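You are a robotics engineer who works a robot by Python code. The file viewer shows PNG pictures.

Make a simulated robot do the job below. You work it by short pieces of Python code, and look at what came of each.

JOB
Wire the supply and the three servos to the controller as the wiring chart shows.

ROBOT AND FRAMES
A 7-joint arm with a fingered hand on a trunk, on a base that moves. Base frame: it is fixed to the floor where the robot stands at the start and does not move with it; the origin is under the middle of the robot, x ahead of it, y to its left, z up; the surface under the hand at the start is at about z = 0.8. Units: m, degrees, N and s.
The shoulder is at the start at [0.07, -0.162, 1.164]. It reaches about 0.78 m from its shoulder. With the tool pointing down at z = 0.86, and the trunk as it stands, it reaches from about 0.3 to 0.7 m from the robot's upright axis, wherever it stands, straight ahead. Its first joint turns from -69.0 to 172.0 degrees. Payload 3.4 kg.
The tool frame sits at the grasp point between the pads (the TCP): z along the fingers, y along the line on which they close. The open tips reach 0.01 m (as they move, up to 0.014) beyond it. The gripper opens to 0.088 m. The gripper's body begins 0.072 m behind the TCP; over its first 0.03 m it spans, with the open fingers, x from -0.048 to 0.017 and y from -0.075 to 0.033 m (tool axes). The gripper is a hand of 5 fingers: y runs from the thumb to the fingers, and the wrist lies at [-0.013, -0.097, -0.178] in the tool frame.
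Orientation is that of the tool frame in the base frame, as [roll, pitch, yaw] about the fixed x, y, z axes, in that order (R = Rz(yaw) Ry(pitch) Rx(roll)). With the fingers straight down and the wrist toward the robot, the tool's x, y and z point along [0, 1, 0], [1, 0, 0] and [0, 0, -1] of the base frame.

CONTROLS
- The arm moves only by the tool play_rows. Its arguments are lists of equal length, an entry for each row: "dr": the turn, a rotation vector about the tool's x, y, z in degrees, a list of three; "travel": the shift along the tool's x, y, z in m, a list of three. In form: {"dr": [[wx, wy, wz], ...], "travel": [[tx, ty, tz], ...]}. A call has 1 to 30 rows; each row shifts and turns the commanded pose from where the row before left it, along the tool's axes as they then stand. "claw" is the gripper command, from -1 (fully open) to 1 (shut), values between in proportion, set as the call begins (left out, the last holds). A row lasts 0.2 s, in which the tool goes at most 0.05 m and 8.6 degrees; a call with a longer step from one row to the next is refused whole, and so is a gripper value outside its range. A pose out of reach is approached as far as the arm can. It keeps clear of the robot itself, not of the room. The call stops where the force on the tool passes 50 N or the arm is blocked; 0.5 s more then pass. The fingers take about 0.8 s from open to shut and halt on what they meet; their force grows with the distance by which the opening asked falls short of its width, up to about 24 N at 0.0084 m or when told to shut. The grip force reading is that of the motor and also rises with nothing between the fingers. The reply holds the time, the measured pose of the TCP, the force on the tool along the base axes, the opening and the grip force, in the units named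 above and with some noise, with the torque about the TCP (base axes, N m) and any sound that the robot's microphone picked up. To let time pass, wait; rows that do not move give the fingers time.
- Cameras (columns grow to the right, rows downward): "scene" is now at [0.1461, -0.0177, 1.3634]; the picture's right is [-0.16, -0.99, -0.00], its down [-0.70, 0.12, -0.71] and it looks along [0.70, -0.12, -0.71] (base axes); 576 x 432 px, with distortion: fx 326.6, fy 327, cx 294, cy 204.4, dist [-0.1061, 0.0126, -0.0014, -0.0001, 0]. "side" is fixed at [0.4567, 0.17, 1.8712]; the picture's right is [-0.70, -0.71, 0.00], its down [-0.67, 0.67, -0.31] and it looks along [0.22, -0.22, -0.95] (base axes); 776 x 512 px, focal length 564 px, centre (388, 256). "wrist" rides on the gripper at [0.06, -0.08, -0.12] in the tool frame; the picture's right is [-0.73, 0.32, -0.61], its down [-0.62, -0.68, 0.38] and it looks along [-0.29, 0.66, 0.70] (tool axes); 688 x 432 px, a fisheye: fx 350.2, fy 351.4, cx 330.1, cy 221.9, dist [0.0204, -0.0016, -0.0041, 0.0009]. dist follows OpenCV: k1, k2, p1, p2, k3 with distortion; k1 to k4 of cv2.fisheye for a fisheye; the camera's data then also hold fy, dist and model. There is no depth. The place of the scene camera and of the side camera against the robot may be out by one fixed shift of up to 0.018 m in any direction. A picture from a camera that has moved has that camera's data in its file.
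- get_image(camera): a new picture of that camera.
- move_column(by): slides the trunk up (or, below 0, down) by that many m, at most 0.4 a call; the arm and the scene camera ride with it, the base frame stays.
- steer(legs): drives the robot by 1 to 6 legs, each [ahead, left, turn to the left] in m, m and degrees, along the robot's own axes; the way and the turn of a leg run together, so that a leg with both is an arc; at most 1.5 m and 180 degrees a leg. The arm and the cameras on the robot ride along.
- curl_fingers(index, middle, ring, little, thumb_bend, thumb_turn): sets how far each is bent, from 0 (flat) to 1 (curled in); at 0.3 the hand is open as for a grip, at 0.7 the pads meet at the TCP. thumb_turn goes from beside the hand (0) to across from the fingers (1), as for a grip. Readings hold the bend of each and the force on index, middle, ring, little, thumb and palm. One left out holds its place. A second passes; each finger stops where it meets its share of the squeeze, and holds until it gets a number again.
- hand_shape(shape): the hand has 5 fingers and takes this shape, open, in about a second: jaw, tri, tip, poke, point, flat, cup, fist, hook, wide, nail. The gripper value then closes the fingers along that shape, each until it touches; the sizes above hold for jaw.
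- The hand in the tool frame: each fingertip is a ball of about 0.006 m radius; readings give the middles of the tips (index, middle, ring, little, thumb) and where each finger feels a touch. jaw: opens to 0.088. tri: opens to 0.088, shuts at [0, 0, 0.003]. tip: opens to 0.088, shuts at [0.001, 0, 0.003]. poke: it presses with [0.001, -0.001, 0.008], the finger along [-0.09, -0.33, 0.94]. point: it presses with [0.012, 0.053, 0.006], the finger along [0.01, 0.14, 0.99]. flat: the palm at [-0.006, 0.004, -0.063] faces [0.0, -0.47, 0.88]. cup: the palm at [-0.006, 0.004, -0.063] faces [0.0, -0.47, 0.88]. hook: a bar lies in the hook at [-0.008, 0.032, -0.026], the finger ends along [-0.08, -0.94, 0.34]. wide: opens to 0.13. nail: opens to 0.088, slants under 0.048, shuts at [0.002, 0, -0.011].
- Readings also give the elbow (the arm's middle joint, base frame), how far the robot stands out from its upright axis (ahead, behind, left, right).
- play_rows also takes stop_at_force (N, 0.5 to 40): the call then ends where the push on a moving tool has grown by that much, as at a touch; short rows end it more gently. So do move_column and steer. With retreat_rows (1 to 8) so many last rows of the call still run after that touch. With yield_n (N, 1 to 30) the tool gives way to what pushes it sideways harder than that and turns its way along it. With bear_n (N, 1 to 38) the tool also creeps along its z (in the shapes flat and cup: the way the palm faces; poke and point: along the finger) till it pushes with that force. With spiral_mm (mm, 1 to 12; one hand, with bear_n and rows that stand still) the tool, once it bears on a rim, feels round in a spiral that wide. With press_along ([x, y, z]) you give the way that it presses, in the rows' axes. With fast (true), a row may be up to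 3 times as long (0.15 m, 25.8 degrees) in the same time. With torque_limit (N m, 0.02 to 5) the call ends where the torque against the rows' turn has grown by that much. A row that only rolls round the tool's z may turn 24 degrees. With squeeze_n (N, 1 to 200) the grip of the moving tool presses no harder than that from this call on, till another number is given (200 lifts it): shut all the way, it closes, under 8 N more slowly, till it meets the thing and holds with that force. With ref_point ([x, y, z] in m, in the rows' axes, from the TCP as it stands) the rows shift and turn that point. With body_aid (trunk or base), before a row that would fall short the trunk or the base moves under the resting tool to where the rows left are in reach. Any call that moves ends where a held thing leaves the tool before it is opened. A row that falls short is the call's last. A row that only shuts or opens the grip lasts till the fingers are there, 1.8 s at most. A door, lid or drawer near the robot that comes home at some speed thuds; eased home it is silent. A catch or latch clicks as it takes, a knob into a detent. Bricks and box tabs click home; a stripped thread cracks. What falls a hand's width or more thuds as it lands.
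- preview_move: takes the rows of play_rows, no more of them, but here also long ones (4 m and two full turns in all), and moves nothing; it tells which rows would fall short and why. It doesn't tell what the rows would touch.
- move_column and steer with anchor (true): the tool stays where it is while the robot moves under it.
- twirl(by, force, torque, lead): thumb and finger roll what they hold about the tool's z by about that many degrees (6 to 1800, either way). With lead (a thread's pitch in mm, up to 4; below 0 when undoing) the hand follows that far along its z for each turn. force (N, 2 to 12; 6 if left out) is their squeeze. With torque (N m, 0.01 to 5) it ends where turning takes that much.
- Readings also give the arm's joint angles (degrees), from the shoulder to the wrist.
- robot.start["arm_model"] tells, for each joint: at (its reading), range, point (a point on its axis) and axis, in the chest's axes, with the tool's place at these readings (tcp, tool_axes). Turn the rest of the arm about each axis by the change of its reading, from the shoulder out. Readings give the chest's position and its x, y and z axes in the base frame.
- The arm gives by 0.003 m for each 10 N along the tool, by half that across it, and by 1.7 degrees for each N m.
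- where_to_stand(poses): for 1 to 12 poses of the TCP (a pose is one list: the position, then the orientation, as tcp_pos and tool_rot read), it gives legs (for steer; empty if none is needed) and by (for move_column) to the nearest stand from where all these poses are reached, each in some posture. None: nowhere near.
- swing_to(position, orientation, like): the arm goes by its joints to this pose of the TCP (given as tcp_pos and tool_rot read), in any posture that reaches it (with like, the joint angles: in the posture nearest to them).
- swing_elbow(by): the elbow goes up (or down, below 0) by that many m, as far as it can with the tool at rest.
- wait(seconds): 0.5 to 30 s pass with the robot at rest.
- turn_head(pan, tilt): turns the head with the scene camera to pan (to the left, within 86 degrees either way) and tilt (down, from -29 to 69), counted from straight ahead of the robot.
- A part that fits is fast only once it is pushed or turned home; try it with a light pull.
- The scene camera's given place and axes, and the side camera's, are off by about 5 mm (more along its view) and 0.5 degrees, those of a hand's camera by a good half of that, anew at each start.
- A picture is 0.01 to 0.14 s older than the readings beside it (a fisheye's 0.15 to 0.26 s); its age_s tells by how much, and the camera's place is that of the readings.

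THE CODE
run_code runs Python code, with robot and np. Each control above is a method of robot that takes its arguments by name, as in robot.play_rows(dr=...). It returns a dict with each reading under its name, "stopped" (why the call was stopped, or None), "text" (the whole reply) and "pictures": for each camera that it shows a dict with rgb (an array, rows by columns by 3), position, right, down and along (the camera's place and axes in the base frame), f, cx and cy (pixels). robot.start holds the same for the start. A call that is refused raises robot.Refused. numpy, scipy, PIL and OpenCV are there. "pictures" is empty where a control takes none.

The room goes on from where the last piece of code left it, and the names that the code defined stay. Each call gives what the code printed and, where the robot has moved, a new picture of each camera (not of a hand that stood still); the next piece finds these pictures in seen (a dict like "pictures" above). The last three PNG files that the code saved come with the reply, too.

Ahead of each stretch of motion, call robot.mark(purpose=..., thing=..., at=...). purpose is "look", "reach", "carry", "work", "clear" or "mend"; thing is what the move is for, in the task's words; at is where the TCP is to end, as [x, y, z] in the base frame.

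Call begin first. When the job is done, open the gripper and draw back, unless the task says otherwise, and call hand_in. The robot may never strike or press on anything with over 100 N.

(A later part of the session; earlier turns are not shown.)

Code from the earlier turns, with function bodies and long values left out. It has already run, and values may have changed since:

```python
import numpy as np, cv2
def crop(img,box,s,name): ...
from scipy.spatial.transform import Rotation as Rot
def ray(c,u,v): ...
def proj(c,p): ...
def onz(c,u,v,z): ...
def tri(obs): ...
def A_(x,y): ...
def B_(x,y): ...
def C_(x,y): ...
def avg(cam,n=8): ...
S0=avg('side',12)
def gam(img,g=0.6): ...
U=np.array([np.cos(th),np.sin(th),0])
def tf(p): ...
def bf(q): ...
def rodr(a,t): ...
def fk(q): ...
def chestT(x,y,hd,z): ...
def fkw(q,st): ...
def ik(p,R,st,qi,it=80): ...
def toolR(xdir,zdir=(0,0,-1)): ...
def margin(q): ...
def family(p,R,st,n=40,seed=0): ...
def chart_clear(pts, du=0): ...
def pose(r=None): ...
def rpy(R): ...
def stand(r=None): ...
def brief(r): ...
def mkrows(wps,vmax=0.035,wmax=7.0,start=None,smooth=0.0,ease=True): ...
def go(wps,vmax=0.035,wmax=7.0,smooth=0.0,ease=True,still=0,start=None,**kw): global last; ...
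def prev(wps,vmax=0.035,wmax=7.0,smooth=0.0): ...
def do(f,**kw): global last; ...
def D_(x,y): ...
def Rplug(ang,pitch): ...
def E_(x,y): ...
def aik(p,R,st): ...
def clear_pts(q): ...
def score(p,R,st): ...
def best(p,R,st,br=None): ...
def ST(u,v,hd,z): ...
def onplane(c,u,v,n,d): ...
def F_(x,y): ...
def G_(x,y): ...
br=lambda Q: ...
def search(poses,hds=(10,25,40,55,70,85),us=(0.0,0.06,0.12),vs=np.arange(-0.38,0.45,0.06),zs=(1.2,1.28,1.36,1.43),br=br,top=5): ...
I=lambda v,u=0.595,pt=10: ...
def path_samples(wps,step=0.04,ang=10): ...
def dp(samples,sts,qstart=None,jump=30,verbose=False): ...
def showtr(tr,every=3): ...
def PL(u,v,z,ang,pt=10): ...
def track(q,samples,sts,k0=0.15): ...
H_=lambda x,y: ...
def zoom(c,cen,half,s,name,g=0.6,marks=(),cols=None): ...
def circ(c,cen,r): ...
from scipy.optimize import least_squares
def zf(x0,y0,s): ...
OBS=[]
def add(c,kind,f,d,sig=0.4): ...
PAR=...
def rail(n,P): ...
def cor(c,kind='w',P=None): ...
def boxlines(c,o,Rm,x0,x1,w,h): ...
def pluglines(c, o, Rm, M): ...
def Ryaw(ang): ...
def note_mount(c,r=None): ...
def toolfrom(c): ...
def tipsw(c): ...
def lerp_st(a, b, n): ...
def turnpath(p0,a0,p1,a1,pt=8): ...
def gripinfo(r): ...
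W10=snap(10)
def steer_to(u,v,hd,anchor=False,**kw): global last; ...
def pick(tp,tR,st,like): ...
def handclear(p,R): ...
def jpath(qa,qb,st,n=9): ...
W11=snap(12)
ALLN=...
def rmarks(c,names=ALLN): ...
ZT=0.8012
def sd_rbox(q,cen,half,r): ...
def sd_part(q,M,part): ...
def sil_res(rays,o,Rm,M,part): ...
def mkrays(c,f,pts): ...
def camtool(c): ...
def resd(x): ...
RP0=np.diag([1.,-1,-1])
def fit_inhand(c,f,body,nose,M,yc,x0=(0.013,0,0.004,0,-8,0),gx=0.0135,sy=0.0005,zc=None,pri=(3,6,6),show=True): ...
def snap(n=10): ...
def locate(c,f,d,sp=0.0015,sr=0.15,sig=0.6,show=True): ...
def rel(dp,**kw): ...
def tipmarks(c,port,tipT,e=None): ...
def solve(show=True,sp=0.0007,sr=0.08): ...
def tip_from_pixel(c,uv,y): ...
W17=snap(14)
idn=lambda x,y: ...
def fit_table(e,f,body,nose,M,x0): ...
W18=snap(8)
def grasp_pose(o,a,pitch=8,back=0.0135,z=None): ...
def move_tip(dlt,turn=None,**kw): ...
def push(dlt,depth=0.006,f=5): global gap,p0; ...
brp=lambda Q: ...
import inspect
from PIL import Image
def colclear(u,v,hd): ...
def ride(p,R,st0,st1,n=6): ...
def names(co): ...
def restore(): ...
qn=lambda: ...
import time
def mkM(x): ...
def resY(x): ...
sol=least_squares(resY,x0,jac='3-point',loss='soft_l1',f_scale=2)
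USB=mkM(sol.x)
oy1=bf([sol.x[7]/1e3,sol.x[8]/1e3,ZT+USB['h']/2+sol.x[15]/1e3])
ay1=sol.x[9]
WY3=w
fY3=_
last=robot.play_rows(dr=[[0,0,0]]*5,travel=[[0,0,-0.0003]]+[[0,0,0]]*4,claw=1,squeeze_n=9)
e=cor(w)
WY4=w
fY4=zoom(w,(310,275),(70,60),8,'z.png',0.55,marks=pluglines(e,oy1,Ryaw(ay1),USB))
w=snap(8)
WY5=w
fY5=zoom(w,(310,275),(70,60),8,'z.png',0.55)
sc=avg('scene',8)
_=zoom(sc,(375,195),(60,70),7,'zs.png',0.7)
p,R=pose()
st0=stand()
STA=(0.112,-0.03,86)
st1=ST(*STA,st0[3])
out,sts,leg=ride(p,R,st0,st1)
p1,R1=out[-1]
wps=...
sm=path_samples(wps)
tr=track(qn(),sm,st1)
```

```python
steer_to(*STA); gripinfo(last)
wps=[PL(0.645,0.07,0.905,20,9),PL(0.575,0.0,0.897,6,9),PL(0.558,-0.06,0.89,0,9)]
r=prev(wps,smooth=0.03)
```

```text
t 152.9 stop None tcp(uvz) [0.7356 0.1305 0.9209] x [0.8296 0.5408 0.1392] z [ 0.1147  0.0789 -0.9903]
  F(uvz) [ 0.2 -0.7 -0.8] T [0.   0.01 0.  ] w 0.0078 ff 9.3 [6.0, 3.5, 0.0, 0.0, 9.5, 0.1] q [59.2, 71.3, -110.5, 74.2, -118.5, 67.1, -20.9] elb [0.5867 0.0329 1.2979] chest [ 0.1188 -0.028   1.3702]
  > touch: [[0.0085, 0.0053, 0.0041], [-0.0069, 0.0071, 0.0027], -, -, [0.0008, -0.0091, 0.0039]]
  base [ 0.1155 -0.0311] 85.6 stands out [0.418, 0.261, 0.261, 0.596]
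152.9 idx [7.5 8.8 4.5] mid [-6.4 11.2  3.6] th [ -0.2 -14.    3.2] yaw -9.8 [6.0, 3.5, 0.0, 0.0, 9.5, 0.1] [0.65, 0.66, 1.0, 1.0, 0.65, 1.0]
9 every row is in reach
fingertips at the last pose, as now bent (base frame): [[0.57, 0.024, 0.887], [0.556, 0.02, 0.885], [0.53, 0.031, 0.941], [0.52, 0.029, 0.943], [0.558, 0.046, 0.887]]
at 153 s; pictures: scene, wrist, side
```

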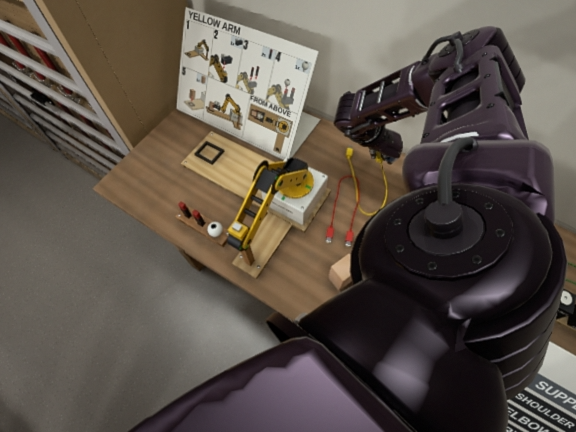

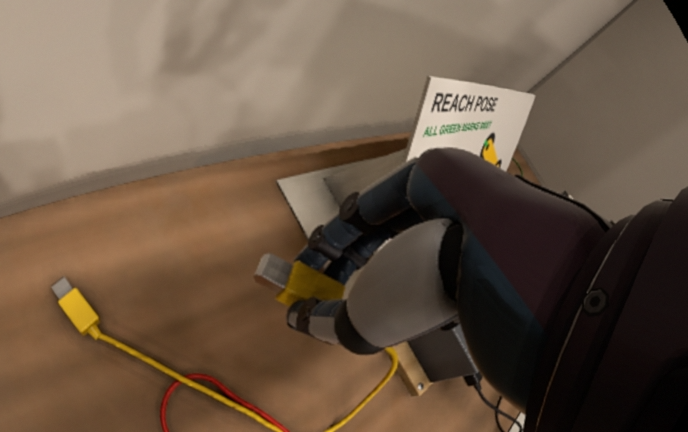

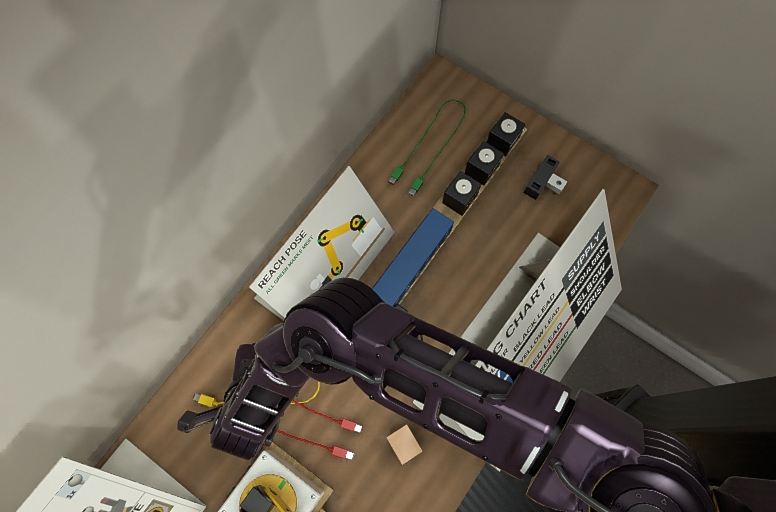

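```python
w=snap(10); WY6=w
body=[(520,378),(640,445),(780,520),(470,362),(848,570),(838,640),(340,690),(400,720),(305,660)]
nose=[(280,312),(350,352),(420,392),(160,410),(160,535),(230,578),(295,615)]
o,Rm=fit_inhand(WY5,fY5,body,nose,USB,-0.0018,x0=(0.0145,-0.003,0.005,0,-8,0),gx=0.0145)
print(RP0)
ct=camtool(w)
fY6=zoom(w,(310,275),(70,60),8,'z.png',0.55,marks=pluglines(ct,o,Rm,USB))
```

```text
in hand (mm, deg roll/pitch/yaw) [13.56 -4.45  2.85 -4.75 -1.59 -9.65] ± [0.28 0.5  0.84 2.1  1.62 1.01] rms 1.25 tip [ 0.0254 -0.0065  0.0032] grip [-0.0007 -0.002   0.0025]
[[ 1.  0.  0.]
 [ 0. -1.  0.]
 [ 0.  0. -1.]]
z.png origin 240 215 scale 8
at 153 s; pictures: z.png
```

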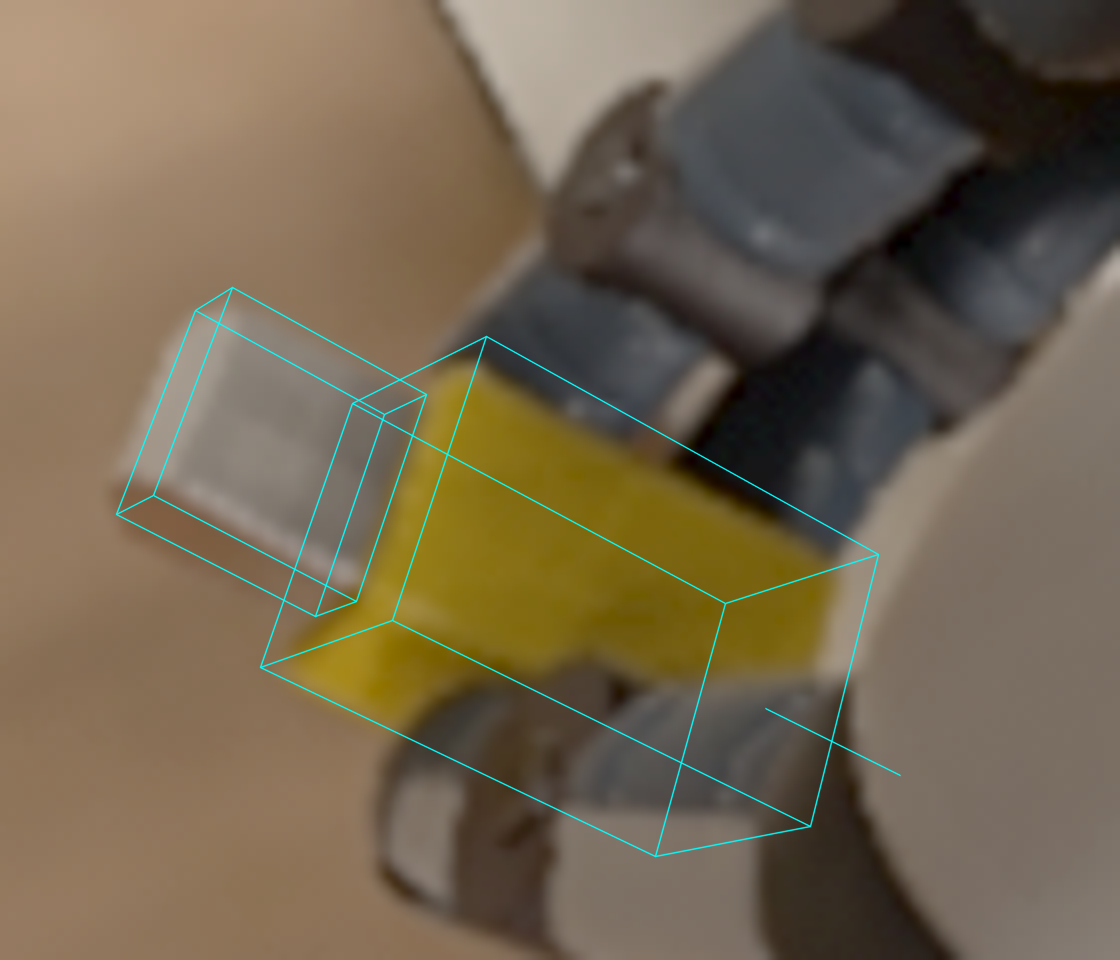

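```python
B3=mkrays(cor(WY3),fY3,[(530,345),(680,445),(830,552),(495,335),(860,585),(845,640),(330,665),(480,755),(630,843),(298,615),(700,838),(760,818)]); N3=mkrays(cor(WY3),fY3,[(300,270),(420,350),(205,300),(165,370)])
B4=mkrays(cor(WY4),fY4,[(520,372),(660,448),(800,530),(475,358),(855,590),(843,660),(330,690),(400,728),(297,655)]); N4=mkrays(cor(WY4),fY4,[(290,305),(400,365),(185,335),(150,420)])
def resY2(x):
    out=list(resY(x[:22])); M=mkM(x)
    o=bf([x[7]/1e3,x[8]/1e3,ZT+M['h']/2])+x[22:25]/1e3; Rm=Ryaw(x[9])
    out+=list(sil_res(B3,o,Rm,M,'b')/0.00015)+list(sil_res(N3,o,Rm,M,'n')/0.0002)+list(x[22:25]/0.7)
    o=bf([x[25]/1e3,x[26]/1e3,ZT+M['h']/2+x[24]/1e3]); Rm=Ryaw(x[27])
    out+=list(sil_res(B4,o,Rm,M,'b')/0.00015)+list(sil_res(N4,o,Rm,M,'n')/0.0002)
    return np.array(out)
sol2=least_squares(resY2,np.r_[sol.x,1e-3,1e-3,1e-3,824,185,24],jac='3-point',loss='soft_l1',f_scale=2); sd=np.sqrt(np.diag(np.linalg.pinv(sol2.jac.T@sol2.jac)))
print(sol2.x.round(2)); print(sd.round(2)); print(np.sqrt(np.mean(sol2.fun**2)))
x=sol2.x; USB=mkM(x); o4=bf([x[25]/1e3,x[26]/1e3,ZT+USB['h']/2+x[24]/1e3]); R4=Ryaw(x[27])
pT,RT=toolfrom(WY4); oT=RT.T@(o4-pT); RmT=RT.T@R4
print('in hand',oT.round(4),Rot.from_matrix(RmT@RP0.T).as_euler('xyz',degrees=True).round(1),'grip',(oT-0.0145*RmT[:,0]).round(4),'tip',(oT+USB['nl']*RmT[:,0]).round(4))
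_=zoom(WY5,(310,275),(70,60),8,'z.png',0.55,marks=pluglines(camtool(WY5),oT,RmT,USB))
```

```text
[ 26.61  16.61  15.07   2.92  11.93  11.76   7.3  824.31 183.4   20.16
 807.73 227.67  20.24   0.     0.     0.33  -2.55  -1.73  -0.75   1.12
  -0.14   0.69  -0.36  -0.29  -0.38 823.01 184.76  23.85]
[0.28 0.18 0.38 0.29 0.23 0.21 0.46 0.21 0.29 0.31 0.21 0.17 0.28 0.01
 0.01 0.5  0.39 0.24 0.94 0.13 0.21 0.93 0.12 0.27 0.49 0.2  0.34 0.52]
1.0580401512859503
in hand [ 0.0136 -0.0037  0.0038] [ 0.2 -8.1 -4.2] grip [-0.0007 -0.0026  0.0017] tip [ 0.0254 -0.0046  0.0054]
z.png origin 240 215 scale 8
at 153 s; pictures: z.png
```

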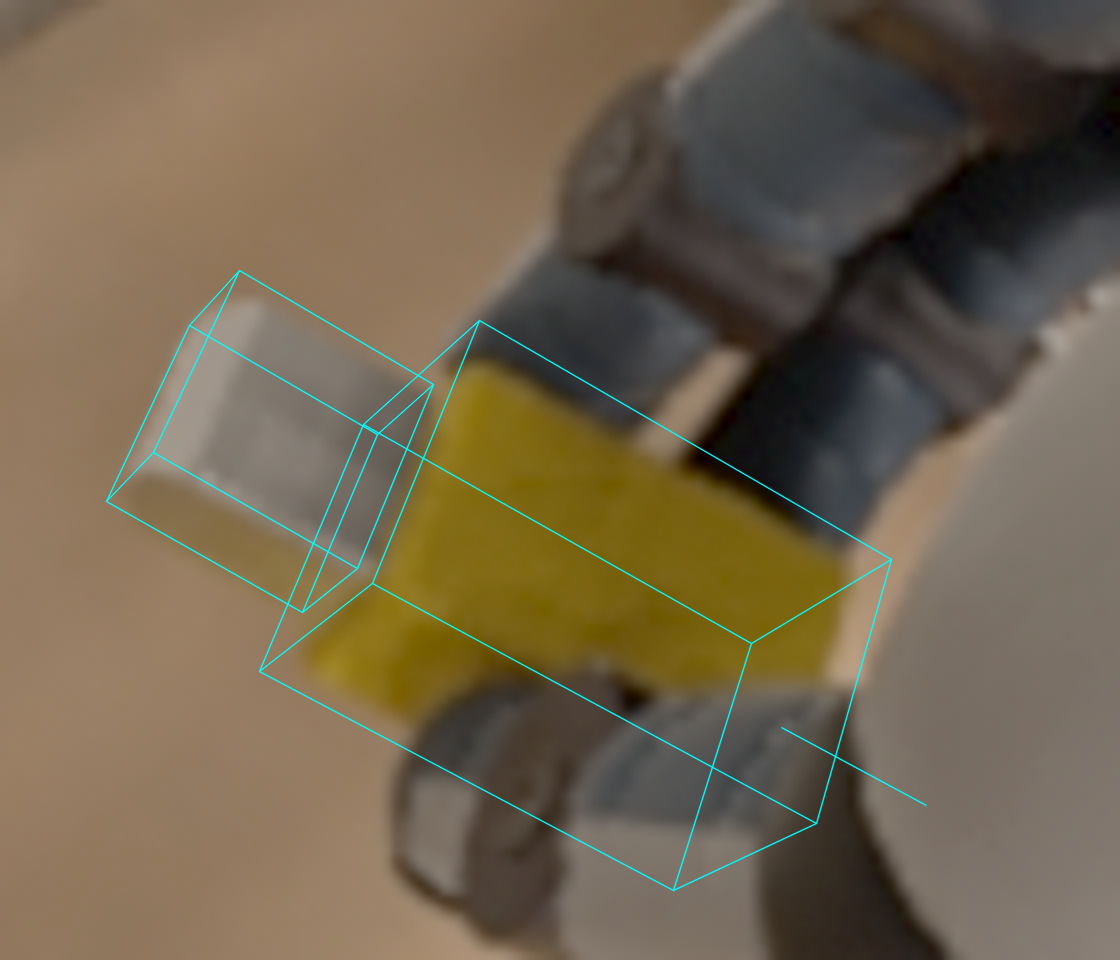

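```python
restore()
tipT=np.array([0.0254,-0.0046,0.0054]); R3=Rplug(-4.5,8)
pE=rail('p3',PAR)-U*0.024-R3@tipT; print(tf(pE))
wps=[PL(0.645,0.08,0.902,20,9),PL(0.565,0.005,0.893,5,9),PL(0.556,-0.12,0.88,-3,9),(pE+bf([-0.006,0.012,0.012]),R3),(pE,R3)]
sm=path_samples([pose()]+wps); tr=track(qn(),sm,stand()); showtr(tr,3); print([handclear(*s) for s in sm])
robot.mark(purpose='carry',thing='yellow lead, first plug to controller port 3',at=[float(x) for x in pE])
go(wps,vmax=0.028,smooth=0.025,still=3); gripinfo(last)
w=snap(10); W1=w
fa=zoom(w,(300,240),(150,120),4,'z.png',0.55,marks=rmarks(w)+tipmarks(w,'p3',tipT))
```

```text
[ 0.5642 -0.221   0.8349]
    0 [  59.   71. -110.   73. -118.   67.  -21.] 0.069 14 [0.59 0.03 1.3 ]
    3 [  54.   73. -112.   92. -119.   72.    6.] 0.094 9 [0.59 0.01 1.29]
    6 [  46.   76. -114.  106. -119.   70.   30.] 0.118 11 [ 0.59 -0.01  1.29]
    9 [  36.   81. -118.  107. -125.   57.   38.] 0.091 24 [ 0.59 -0.04  1.3 ]
    12 [  23.   79. -122.   98. -131.   39.   46.] 0.103 25 [ 0.58 -0.05  1.29]
    14 [  15.   74. -122.   87. -132.   30.   48.] 0.114 25 [ 0.58 -0.06  1.26]
[(0.046, 0.093), (0.042, 0.068), (0.047, 0.054), (0.055, 0.043), (0.082, 0.033), (0.087, 0.019), (0.084, 0.04), (0.081, 0.033), (0.078, 0.032), (0.074, 0.032), (0.071, 0.032), (0.06, 0.029), (0.049, 0.028), (0.038, 0.027), (0.026, 0.021)]
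t 157.4 stop None tcp(uvz) [ 0.5648 -0.2234  0.8348] x [ 0.9865 -0.0776  0.1444] z [ 0.1442 -0.0078 -0.9895]
  F(uvz) [-0.2  0.8 -0.2] T [-0.01  0.02  0.  ] w 0.0078 ff 9.7 [7.0, 2.7, 0.1, 0.0, 9.9, 0.0] q [14.8, 74.0, -121.4, 87.9, -133.2, 30.2, 49.0] elb [ 0.5747 -0.0567  1.2598] chest [ 0.1166 -0.0317  1.3704]
  > mean force: [-0.11, 0.24, -0.57]
  > touch: [[0.0073, 0.0066, 0.0041], [-0.0078, 0.0056, 0.0039], -, -, [0.0018, -0.0106, 0.0025]]
  > joints allow a turn about the tool's z of: [10.0, -30.0]
157.4 idx [6.8 9.5 3.7] mid [-7.9 10.6  2.7] th [  1.2 -14.    3.2] yaw -4.3 [7.0, 2.7, 0.1, 0.0, 9.9, 0.0] [0.65, 0.66, 1.0, 1.0, 0.65, 1.0]
z.png origin 150 120 scale 4
at 158 s; pictures: scene, wrist, side, z.png
```

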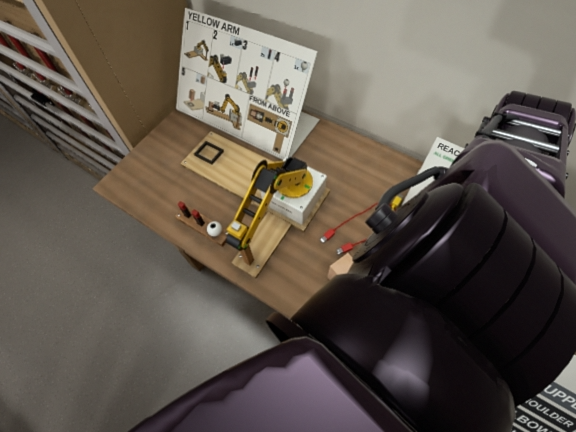

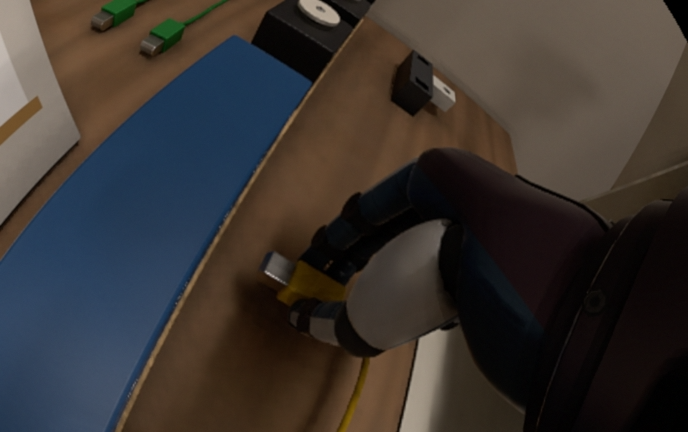

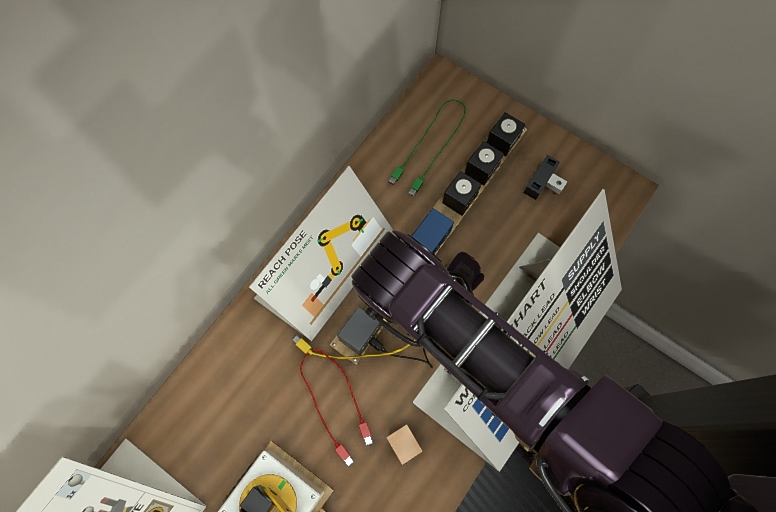

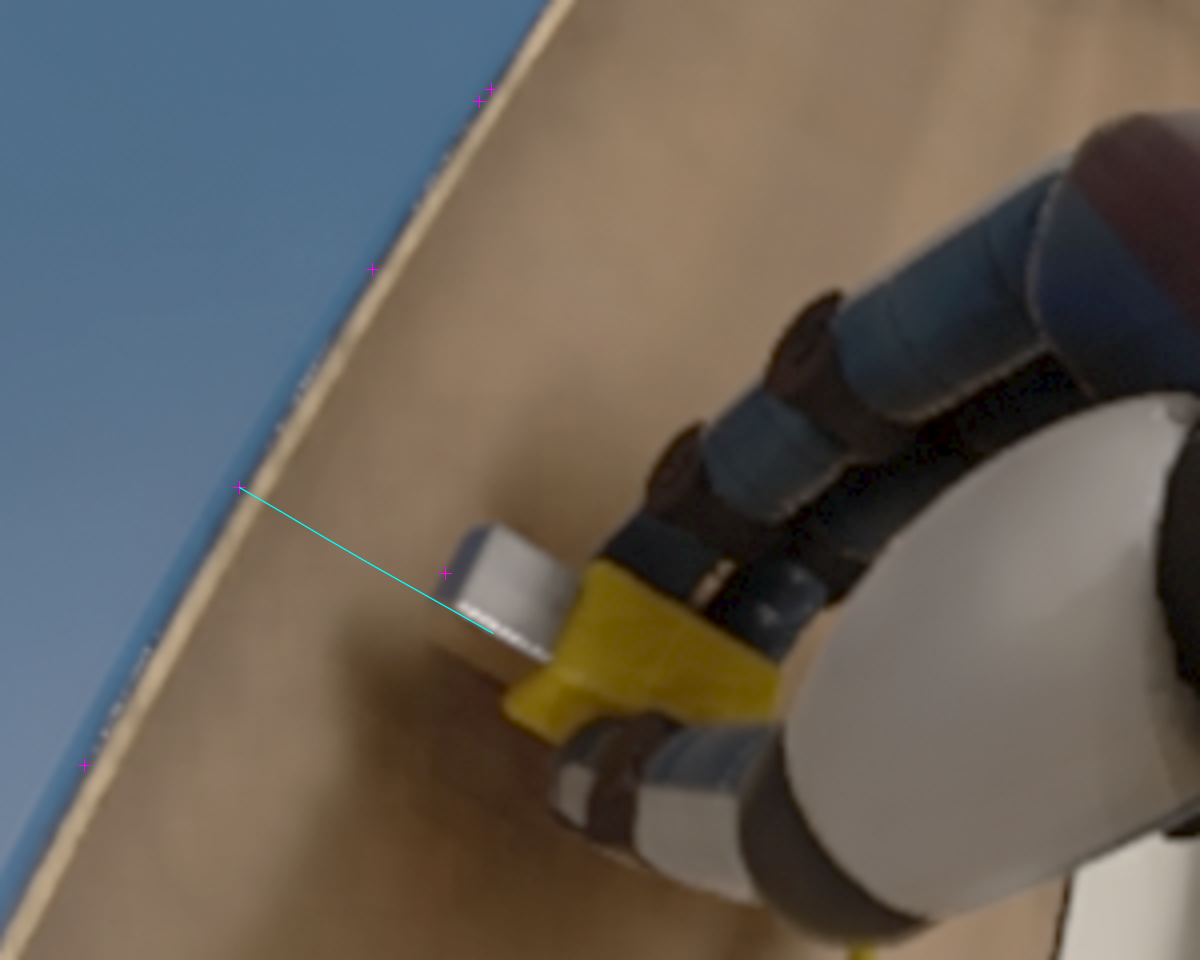

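```python
s=avg('side',12); S1=s
fs=zoom(s,(335,385),(95,90),6,'zs.png',0.7)
_=zoom(S0,(335,385),(95,90),6,'zs0.png',0.7)
fb=zoom(W1,(300,60),(100,60),7,'z.png',0.5,marks=rmarks(W1))
print([ (n,proj(cor(W1),rail(n,PAR)).round(1)) for n in ALLN if 0<proj(cor(W1),rail(n,PAR))[1]<432 and 0<proj(cor(W1),rail(n,PAR))[0]<688])
```

```text
zs.png origin 240 295 scale 6
zs0.png origin 240 295 scale 6
z.png origin 200 0 scale 7
[('ctl_TFR', array([309. ,  83.9])), ('ctl_TBR', array([232.2,  36.5])), ('ctl_BFR', array([272.3, 141.7])), ('p1', array([129.2, 392.6])), ('p2', array([170.5, 310.7])), ('p3', array([209.3, 241.3])), ('p4', array([242.4, 186.6])), ('p5', array([269.3, 144.8])), ('sh_TFL', array([331.1,  53.7])), ('sh_TFR', array([350.4,  28.3])), ('sh_TBL', array([265.3,  12.6])), ('sh_BFL', array([294.6, 108.5])), ('sh_BFR', array([317.6,  75.6])), ('el_TFL', array([357.4,  19.3])), ('el_TFR', array([368.9,   4.8])), ('el_BFL', array([326.3,  63.5])), ('el_BFR', array([341.1,  43.3])), ('wr_BFL', array([346.9,  35.6])), ('wr_BFR', array([357.1,  22.1])), ('psh', array([319. ,  72.6])), ('pel', array([344.7,  37.8])), ('pwr', array([361.3,  16. ]))]
at 163 s; pictures: zs.png, zs0.png, z.png
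```

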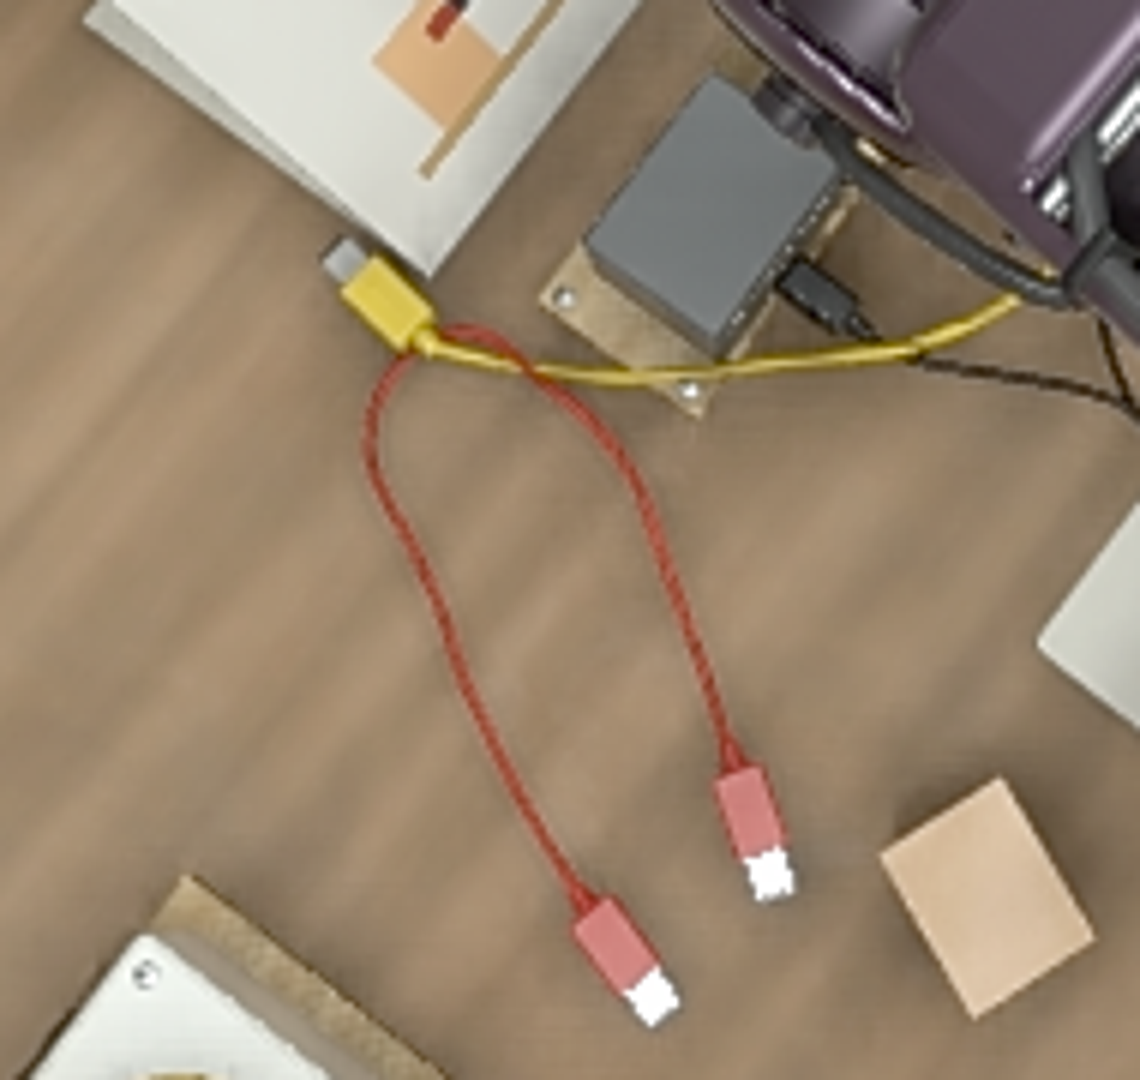

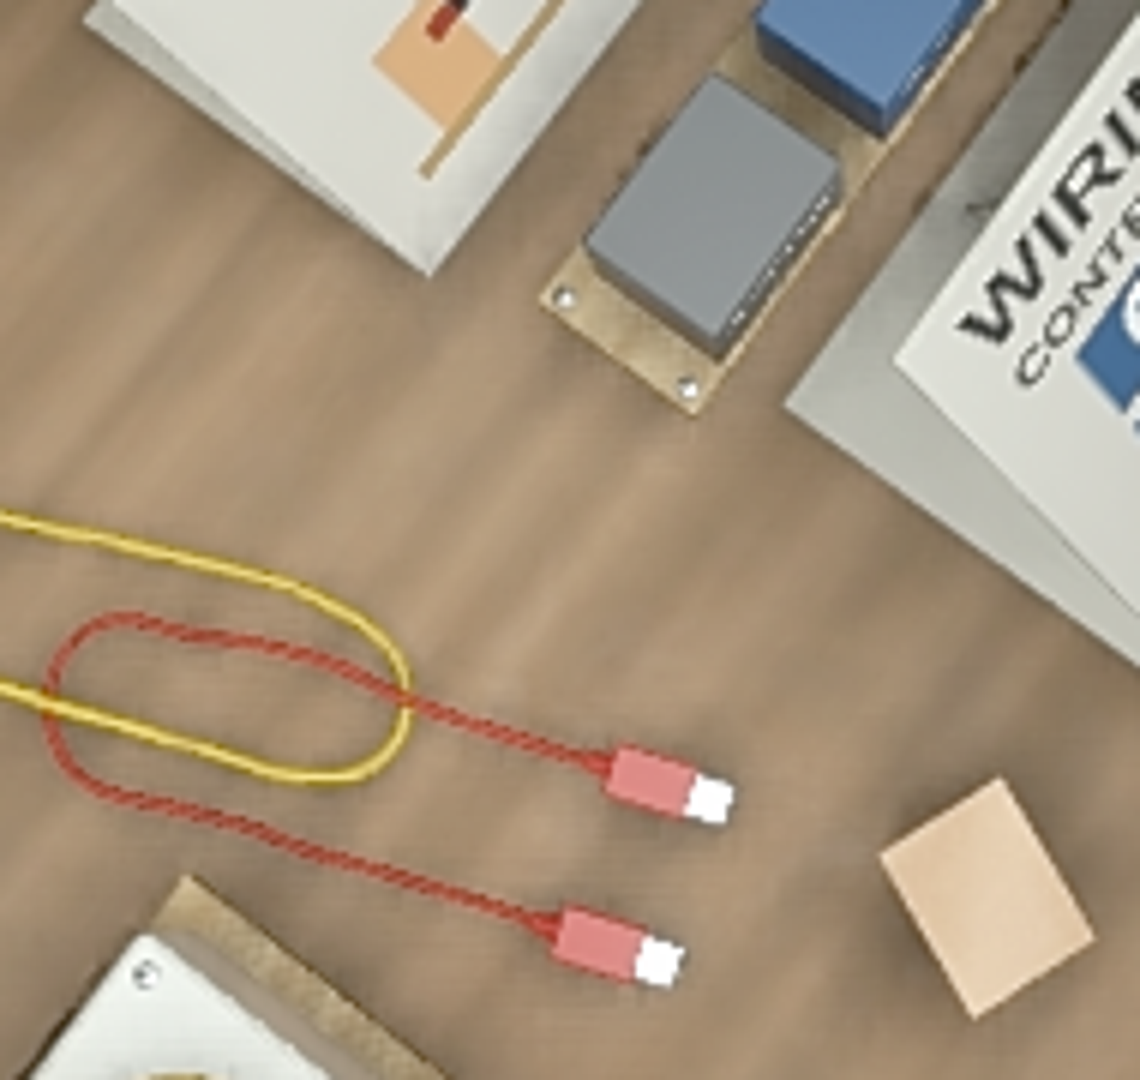

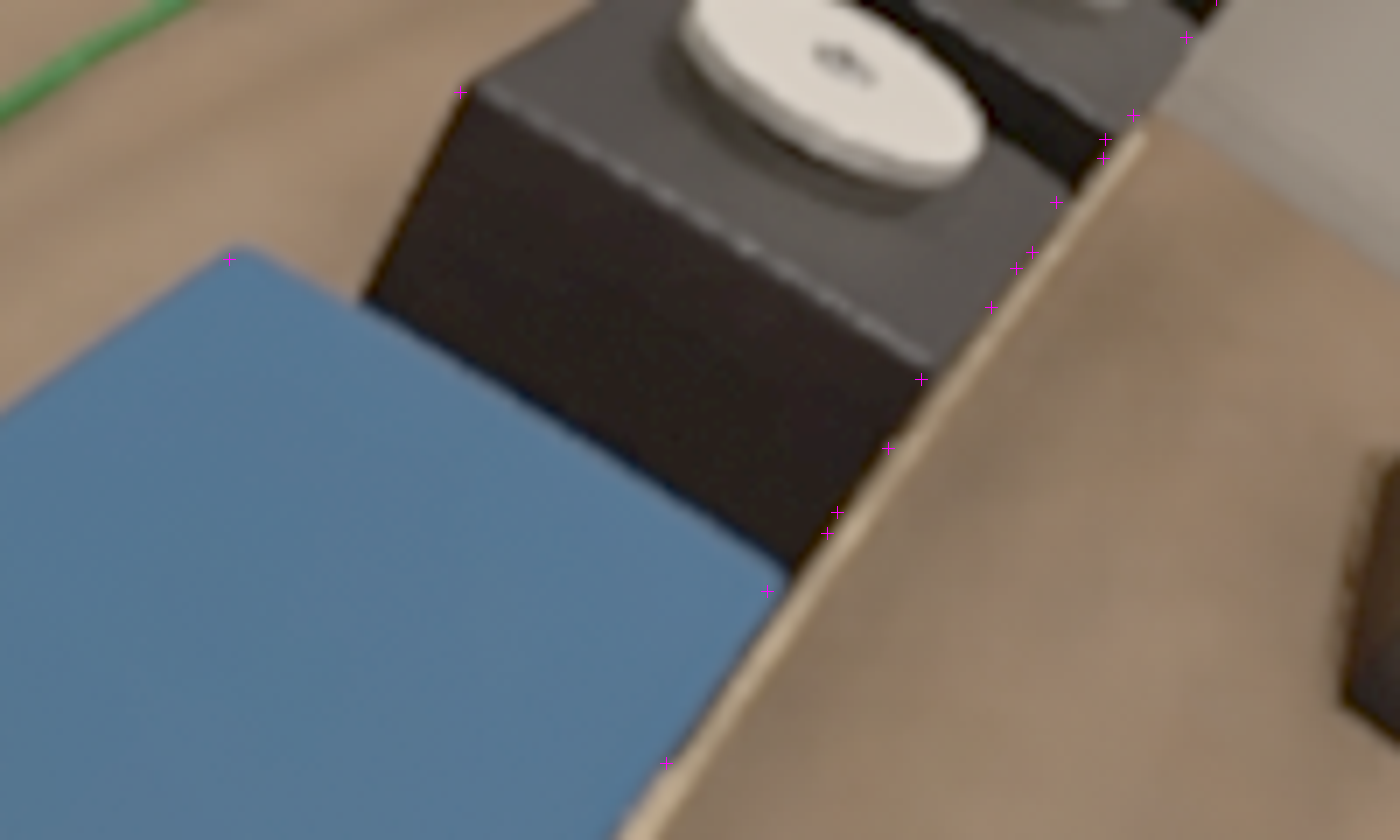

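```python
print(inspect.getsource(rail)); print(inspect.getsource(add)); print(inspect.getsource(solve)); print({k:round(v,4) for k,v in PAR.items()})
print(type(OBS),len(OBS))
pics={k:v for k,v in globals().items() if isinstance(v,dict) and 'rgb' in v and v['rgb'].shape[1]==688}
for k,v in pics.items(): print(k,tf(v['position']).round(3),tf(v['along']).round(2))
```

```text
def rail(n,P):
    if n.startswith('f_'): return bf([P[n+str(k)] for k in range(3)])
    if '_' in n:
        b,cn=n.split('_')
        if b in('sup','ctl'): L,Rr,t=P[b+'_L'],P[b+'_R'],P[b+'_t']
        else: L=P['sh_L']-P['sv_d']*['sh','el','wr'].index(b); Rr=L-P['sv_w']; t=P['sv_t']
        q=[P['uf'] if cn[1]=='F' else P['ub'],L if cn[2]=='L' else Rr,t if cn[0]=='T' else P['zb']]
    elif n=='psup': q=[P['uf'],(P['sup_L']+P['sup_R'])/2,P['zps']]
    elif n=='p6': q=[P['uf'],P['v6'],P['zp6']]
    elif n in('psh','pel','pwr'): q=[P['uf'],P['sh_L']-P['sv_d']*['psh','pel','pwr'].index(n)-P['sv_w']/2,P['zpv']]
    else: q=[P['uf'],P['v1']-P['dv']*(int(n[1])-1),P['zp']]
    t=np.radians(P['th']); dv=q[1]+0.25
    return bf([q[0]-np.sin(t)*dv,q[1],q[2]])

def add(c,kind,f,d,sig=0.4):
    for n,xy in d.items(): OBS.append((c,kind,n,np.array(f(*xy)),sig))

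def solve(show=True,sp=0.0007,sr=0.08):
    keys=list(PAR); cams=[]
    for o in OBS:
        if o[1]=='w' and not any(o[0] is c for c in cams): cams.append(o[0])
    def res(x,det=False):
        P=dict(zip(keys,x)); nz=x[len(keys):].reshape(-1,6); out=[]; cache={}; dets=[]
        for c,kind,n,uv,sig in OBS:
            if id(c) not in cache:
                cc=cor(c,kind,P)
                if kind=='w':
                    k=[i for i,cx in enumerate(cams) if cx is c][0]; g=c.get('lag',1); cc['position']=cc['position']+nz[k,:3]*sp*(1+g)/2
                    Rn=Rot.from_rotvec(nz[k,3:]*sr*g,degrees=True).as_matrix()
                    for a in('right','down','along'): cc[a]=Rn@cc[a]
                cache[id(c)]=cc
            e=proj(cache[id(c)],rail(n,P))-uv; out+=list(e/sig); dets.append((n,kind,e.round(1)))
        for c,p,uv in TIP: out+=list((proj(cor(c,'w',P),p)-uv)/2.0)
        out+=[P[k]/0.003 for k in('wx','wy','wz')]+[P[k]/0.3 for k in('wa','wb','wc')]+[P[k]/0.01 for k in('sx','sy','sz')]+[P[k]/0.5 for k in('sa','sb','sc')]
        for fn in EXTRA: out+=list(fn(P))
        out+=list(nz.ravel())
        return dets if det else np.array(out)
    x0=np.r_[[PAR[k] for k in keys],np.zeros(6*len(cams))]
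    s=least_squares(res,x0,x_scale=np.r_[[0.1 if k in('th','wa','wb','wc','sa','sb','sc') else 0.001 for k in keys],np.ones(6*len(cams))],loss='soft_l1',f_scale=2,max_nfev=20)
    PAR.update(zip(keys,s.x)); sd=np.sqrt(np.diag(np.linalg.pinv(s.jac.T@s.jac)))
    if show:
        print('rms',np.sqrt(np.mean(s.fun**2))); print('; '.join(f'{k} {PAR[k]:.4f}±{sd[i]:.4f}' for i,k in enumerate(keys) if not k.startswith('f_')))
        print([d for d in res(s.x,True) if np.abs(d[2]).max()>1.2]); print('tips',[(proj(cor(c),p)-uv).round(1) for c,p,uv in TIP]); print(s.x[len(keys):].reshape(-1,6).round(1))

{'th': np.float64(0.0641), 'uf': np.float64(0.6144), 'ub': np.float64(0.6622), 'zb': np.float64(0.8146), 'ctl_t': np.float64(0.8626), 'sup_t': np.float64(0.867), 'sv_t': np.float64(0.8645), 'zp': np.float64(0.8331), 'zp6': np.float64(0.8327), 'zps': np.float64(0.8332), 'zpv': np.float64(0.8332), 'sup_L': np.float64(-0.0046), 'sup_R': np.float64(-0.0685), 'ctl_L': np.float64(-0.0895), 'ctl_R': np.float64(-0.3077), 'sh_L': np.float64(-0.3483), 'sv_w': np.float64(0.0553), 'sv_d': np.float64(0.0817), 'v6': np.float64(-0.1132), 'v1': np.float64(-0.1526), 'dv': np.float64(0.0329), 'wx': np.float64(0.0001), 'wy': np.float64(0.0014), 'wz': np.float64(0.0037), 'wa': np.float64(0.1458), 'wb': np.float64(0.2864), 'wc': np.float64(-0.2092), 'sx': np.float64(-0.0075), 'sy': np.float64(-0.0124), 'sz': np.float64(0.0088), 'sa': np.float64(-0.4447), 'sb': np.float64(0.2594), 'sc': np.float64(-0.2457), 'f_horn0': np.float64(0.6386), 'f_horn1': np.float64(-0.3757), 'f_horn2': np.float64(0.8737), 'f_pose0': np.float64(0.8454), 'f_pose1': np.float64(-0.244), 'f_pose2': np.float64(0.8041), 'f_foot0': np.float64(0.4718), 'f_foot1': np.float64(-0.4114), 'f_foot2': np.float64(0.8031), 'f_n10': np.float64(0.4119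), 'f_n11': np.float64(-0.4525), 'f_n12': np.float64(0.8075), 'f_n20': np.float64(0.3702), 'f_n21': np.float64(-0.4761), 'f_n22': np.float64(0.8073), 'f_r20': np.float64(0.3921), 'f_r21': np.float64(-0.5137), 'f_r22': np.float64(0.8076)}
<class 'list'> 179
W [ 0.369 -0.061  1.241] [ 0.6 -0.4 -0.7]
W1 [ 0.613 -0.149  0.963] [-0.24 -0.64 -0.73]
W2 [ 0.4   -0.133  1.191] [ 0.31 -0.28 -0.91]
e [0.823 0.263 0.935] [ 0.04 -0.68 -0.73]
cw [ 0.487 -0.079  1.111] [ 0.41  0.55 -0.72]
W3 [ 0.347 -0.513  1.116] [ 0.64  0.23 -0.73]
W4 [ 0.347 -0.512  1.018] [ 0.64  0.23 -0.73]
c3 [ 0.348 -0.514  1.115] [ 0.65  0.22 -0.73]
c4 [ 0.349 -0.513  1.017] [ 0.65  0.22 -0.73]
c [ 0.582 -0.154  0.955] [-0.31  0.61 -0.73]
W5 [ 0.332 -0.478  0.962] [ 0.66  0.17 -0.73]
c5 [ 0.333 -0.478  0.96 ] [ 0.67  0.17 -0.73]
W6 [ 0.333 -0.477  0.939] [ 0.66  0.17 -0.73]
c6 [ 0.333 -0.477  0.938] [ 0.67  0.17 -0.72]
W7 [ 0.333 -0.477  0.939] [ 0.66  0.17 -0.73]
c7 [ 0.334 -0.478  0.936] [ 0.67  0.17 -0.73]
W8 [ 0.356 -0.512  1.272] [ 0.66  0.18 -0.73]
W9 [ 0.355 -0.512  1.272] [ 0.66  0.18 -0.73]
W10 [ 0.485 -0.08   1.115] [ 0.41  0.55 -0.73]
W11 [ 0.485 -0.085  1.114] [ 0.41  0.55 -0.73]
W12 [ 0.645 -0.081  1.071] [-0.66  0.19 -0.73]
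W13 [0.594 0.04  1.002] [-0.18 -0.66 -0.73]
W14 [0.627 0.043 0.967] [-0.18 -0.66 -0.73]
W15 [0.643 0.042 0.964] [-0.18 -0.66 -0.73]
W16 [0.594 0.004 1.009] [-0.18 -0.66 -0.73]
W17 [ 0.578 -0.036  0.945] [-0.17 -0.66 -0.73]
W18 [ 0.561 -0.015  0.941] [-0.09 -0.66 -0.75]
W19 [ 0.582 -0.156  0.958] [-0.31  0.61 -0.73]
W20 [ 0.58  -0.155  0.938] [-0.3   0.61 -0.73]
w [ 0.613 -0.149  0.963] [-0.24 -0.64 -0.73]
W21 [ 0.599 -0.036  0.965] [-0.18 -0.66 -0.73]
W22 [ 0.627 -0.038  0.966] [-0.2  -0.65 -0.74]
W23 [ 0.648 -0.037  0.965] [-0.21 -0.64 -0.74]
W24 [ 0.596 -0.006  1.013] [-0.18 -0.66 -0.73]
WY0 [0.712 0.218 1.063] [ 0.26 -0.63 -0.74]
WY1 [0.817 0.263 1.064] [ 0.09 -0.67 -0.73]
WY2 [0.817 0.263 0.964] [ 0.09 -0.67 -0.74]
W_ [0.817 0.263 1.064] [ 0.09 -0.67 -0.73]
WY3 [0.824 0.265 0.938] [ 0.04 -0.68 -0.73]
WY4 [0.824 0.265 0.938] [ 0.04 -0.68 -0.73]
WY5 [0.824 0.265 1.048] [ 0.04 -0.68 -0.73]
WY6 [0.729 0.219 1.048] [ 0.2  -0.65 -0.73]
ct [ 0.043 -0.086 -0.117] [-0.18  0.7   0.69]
at 163 s; pictures: none, as the robot has not moved
```

```python
def ortho(c,v0,v1,z0,z1,res=0.0002,u=None):
    u=u or PAR['uf']; vs=np.arange(v0,v1,-res); zs=np.arange(z1,z0,-res); out=np.zeros((len(zs),len(vs),2),np.float32)
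    gv=np.linspace(0,len(vs)-1,60); gz=np.linspace(0,len(zs)-1,20)
    G=np.array([[proj(c,bf([u,v0-a*res,z1-b*res])) for a in gv] for b in gz])
    from scipy.interpolate import RectBivariateSpline as RB
    for k in (0,1): out[...,k]=RB(gz,gv,G[...,k])(np.arange(len(zs)),np.arange(len(vs)))
    return cv2.remap(gam(c['rgb'],0.55),out[...,0],out[...,1],cv2.INTER_CUBIC)
ims=[ortho(cor(c),-0.08,-0.32,0.81,0.868) for c in (W18,W17,W10,W11)]
Image.fromarray(np.vstack(ims)).save('o.png')
fd=zoom(W1,(215,240),(75,100),6,'z.png',0.5)
fp=zoom(W1,(305,280),(55,45),11,'zp.png',0.5)
```

```text
z.png origin 140 140 scale 6
zp.png origin 250 235 scale 11
at 163 s; pictures: o.png, z.png, zp.png
```

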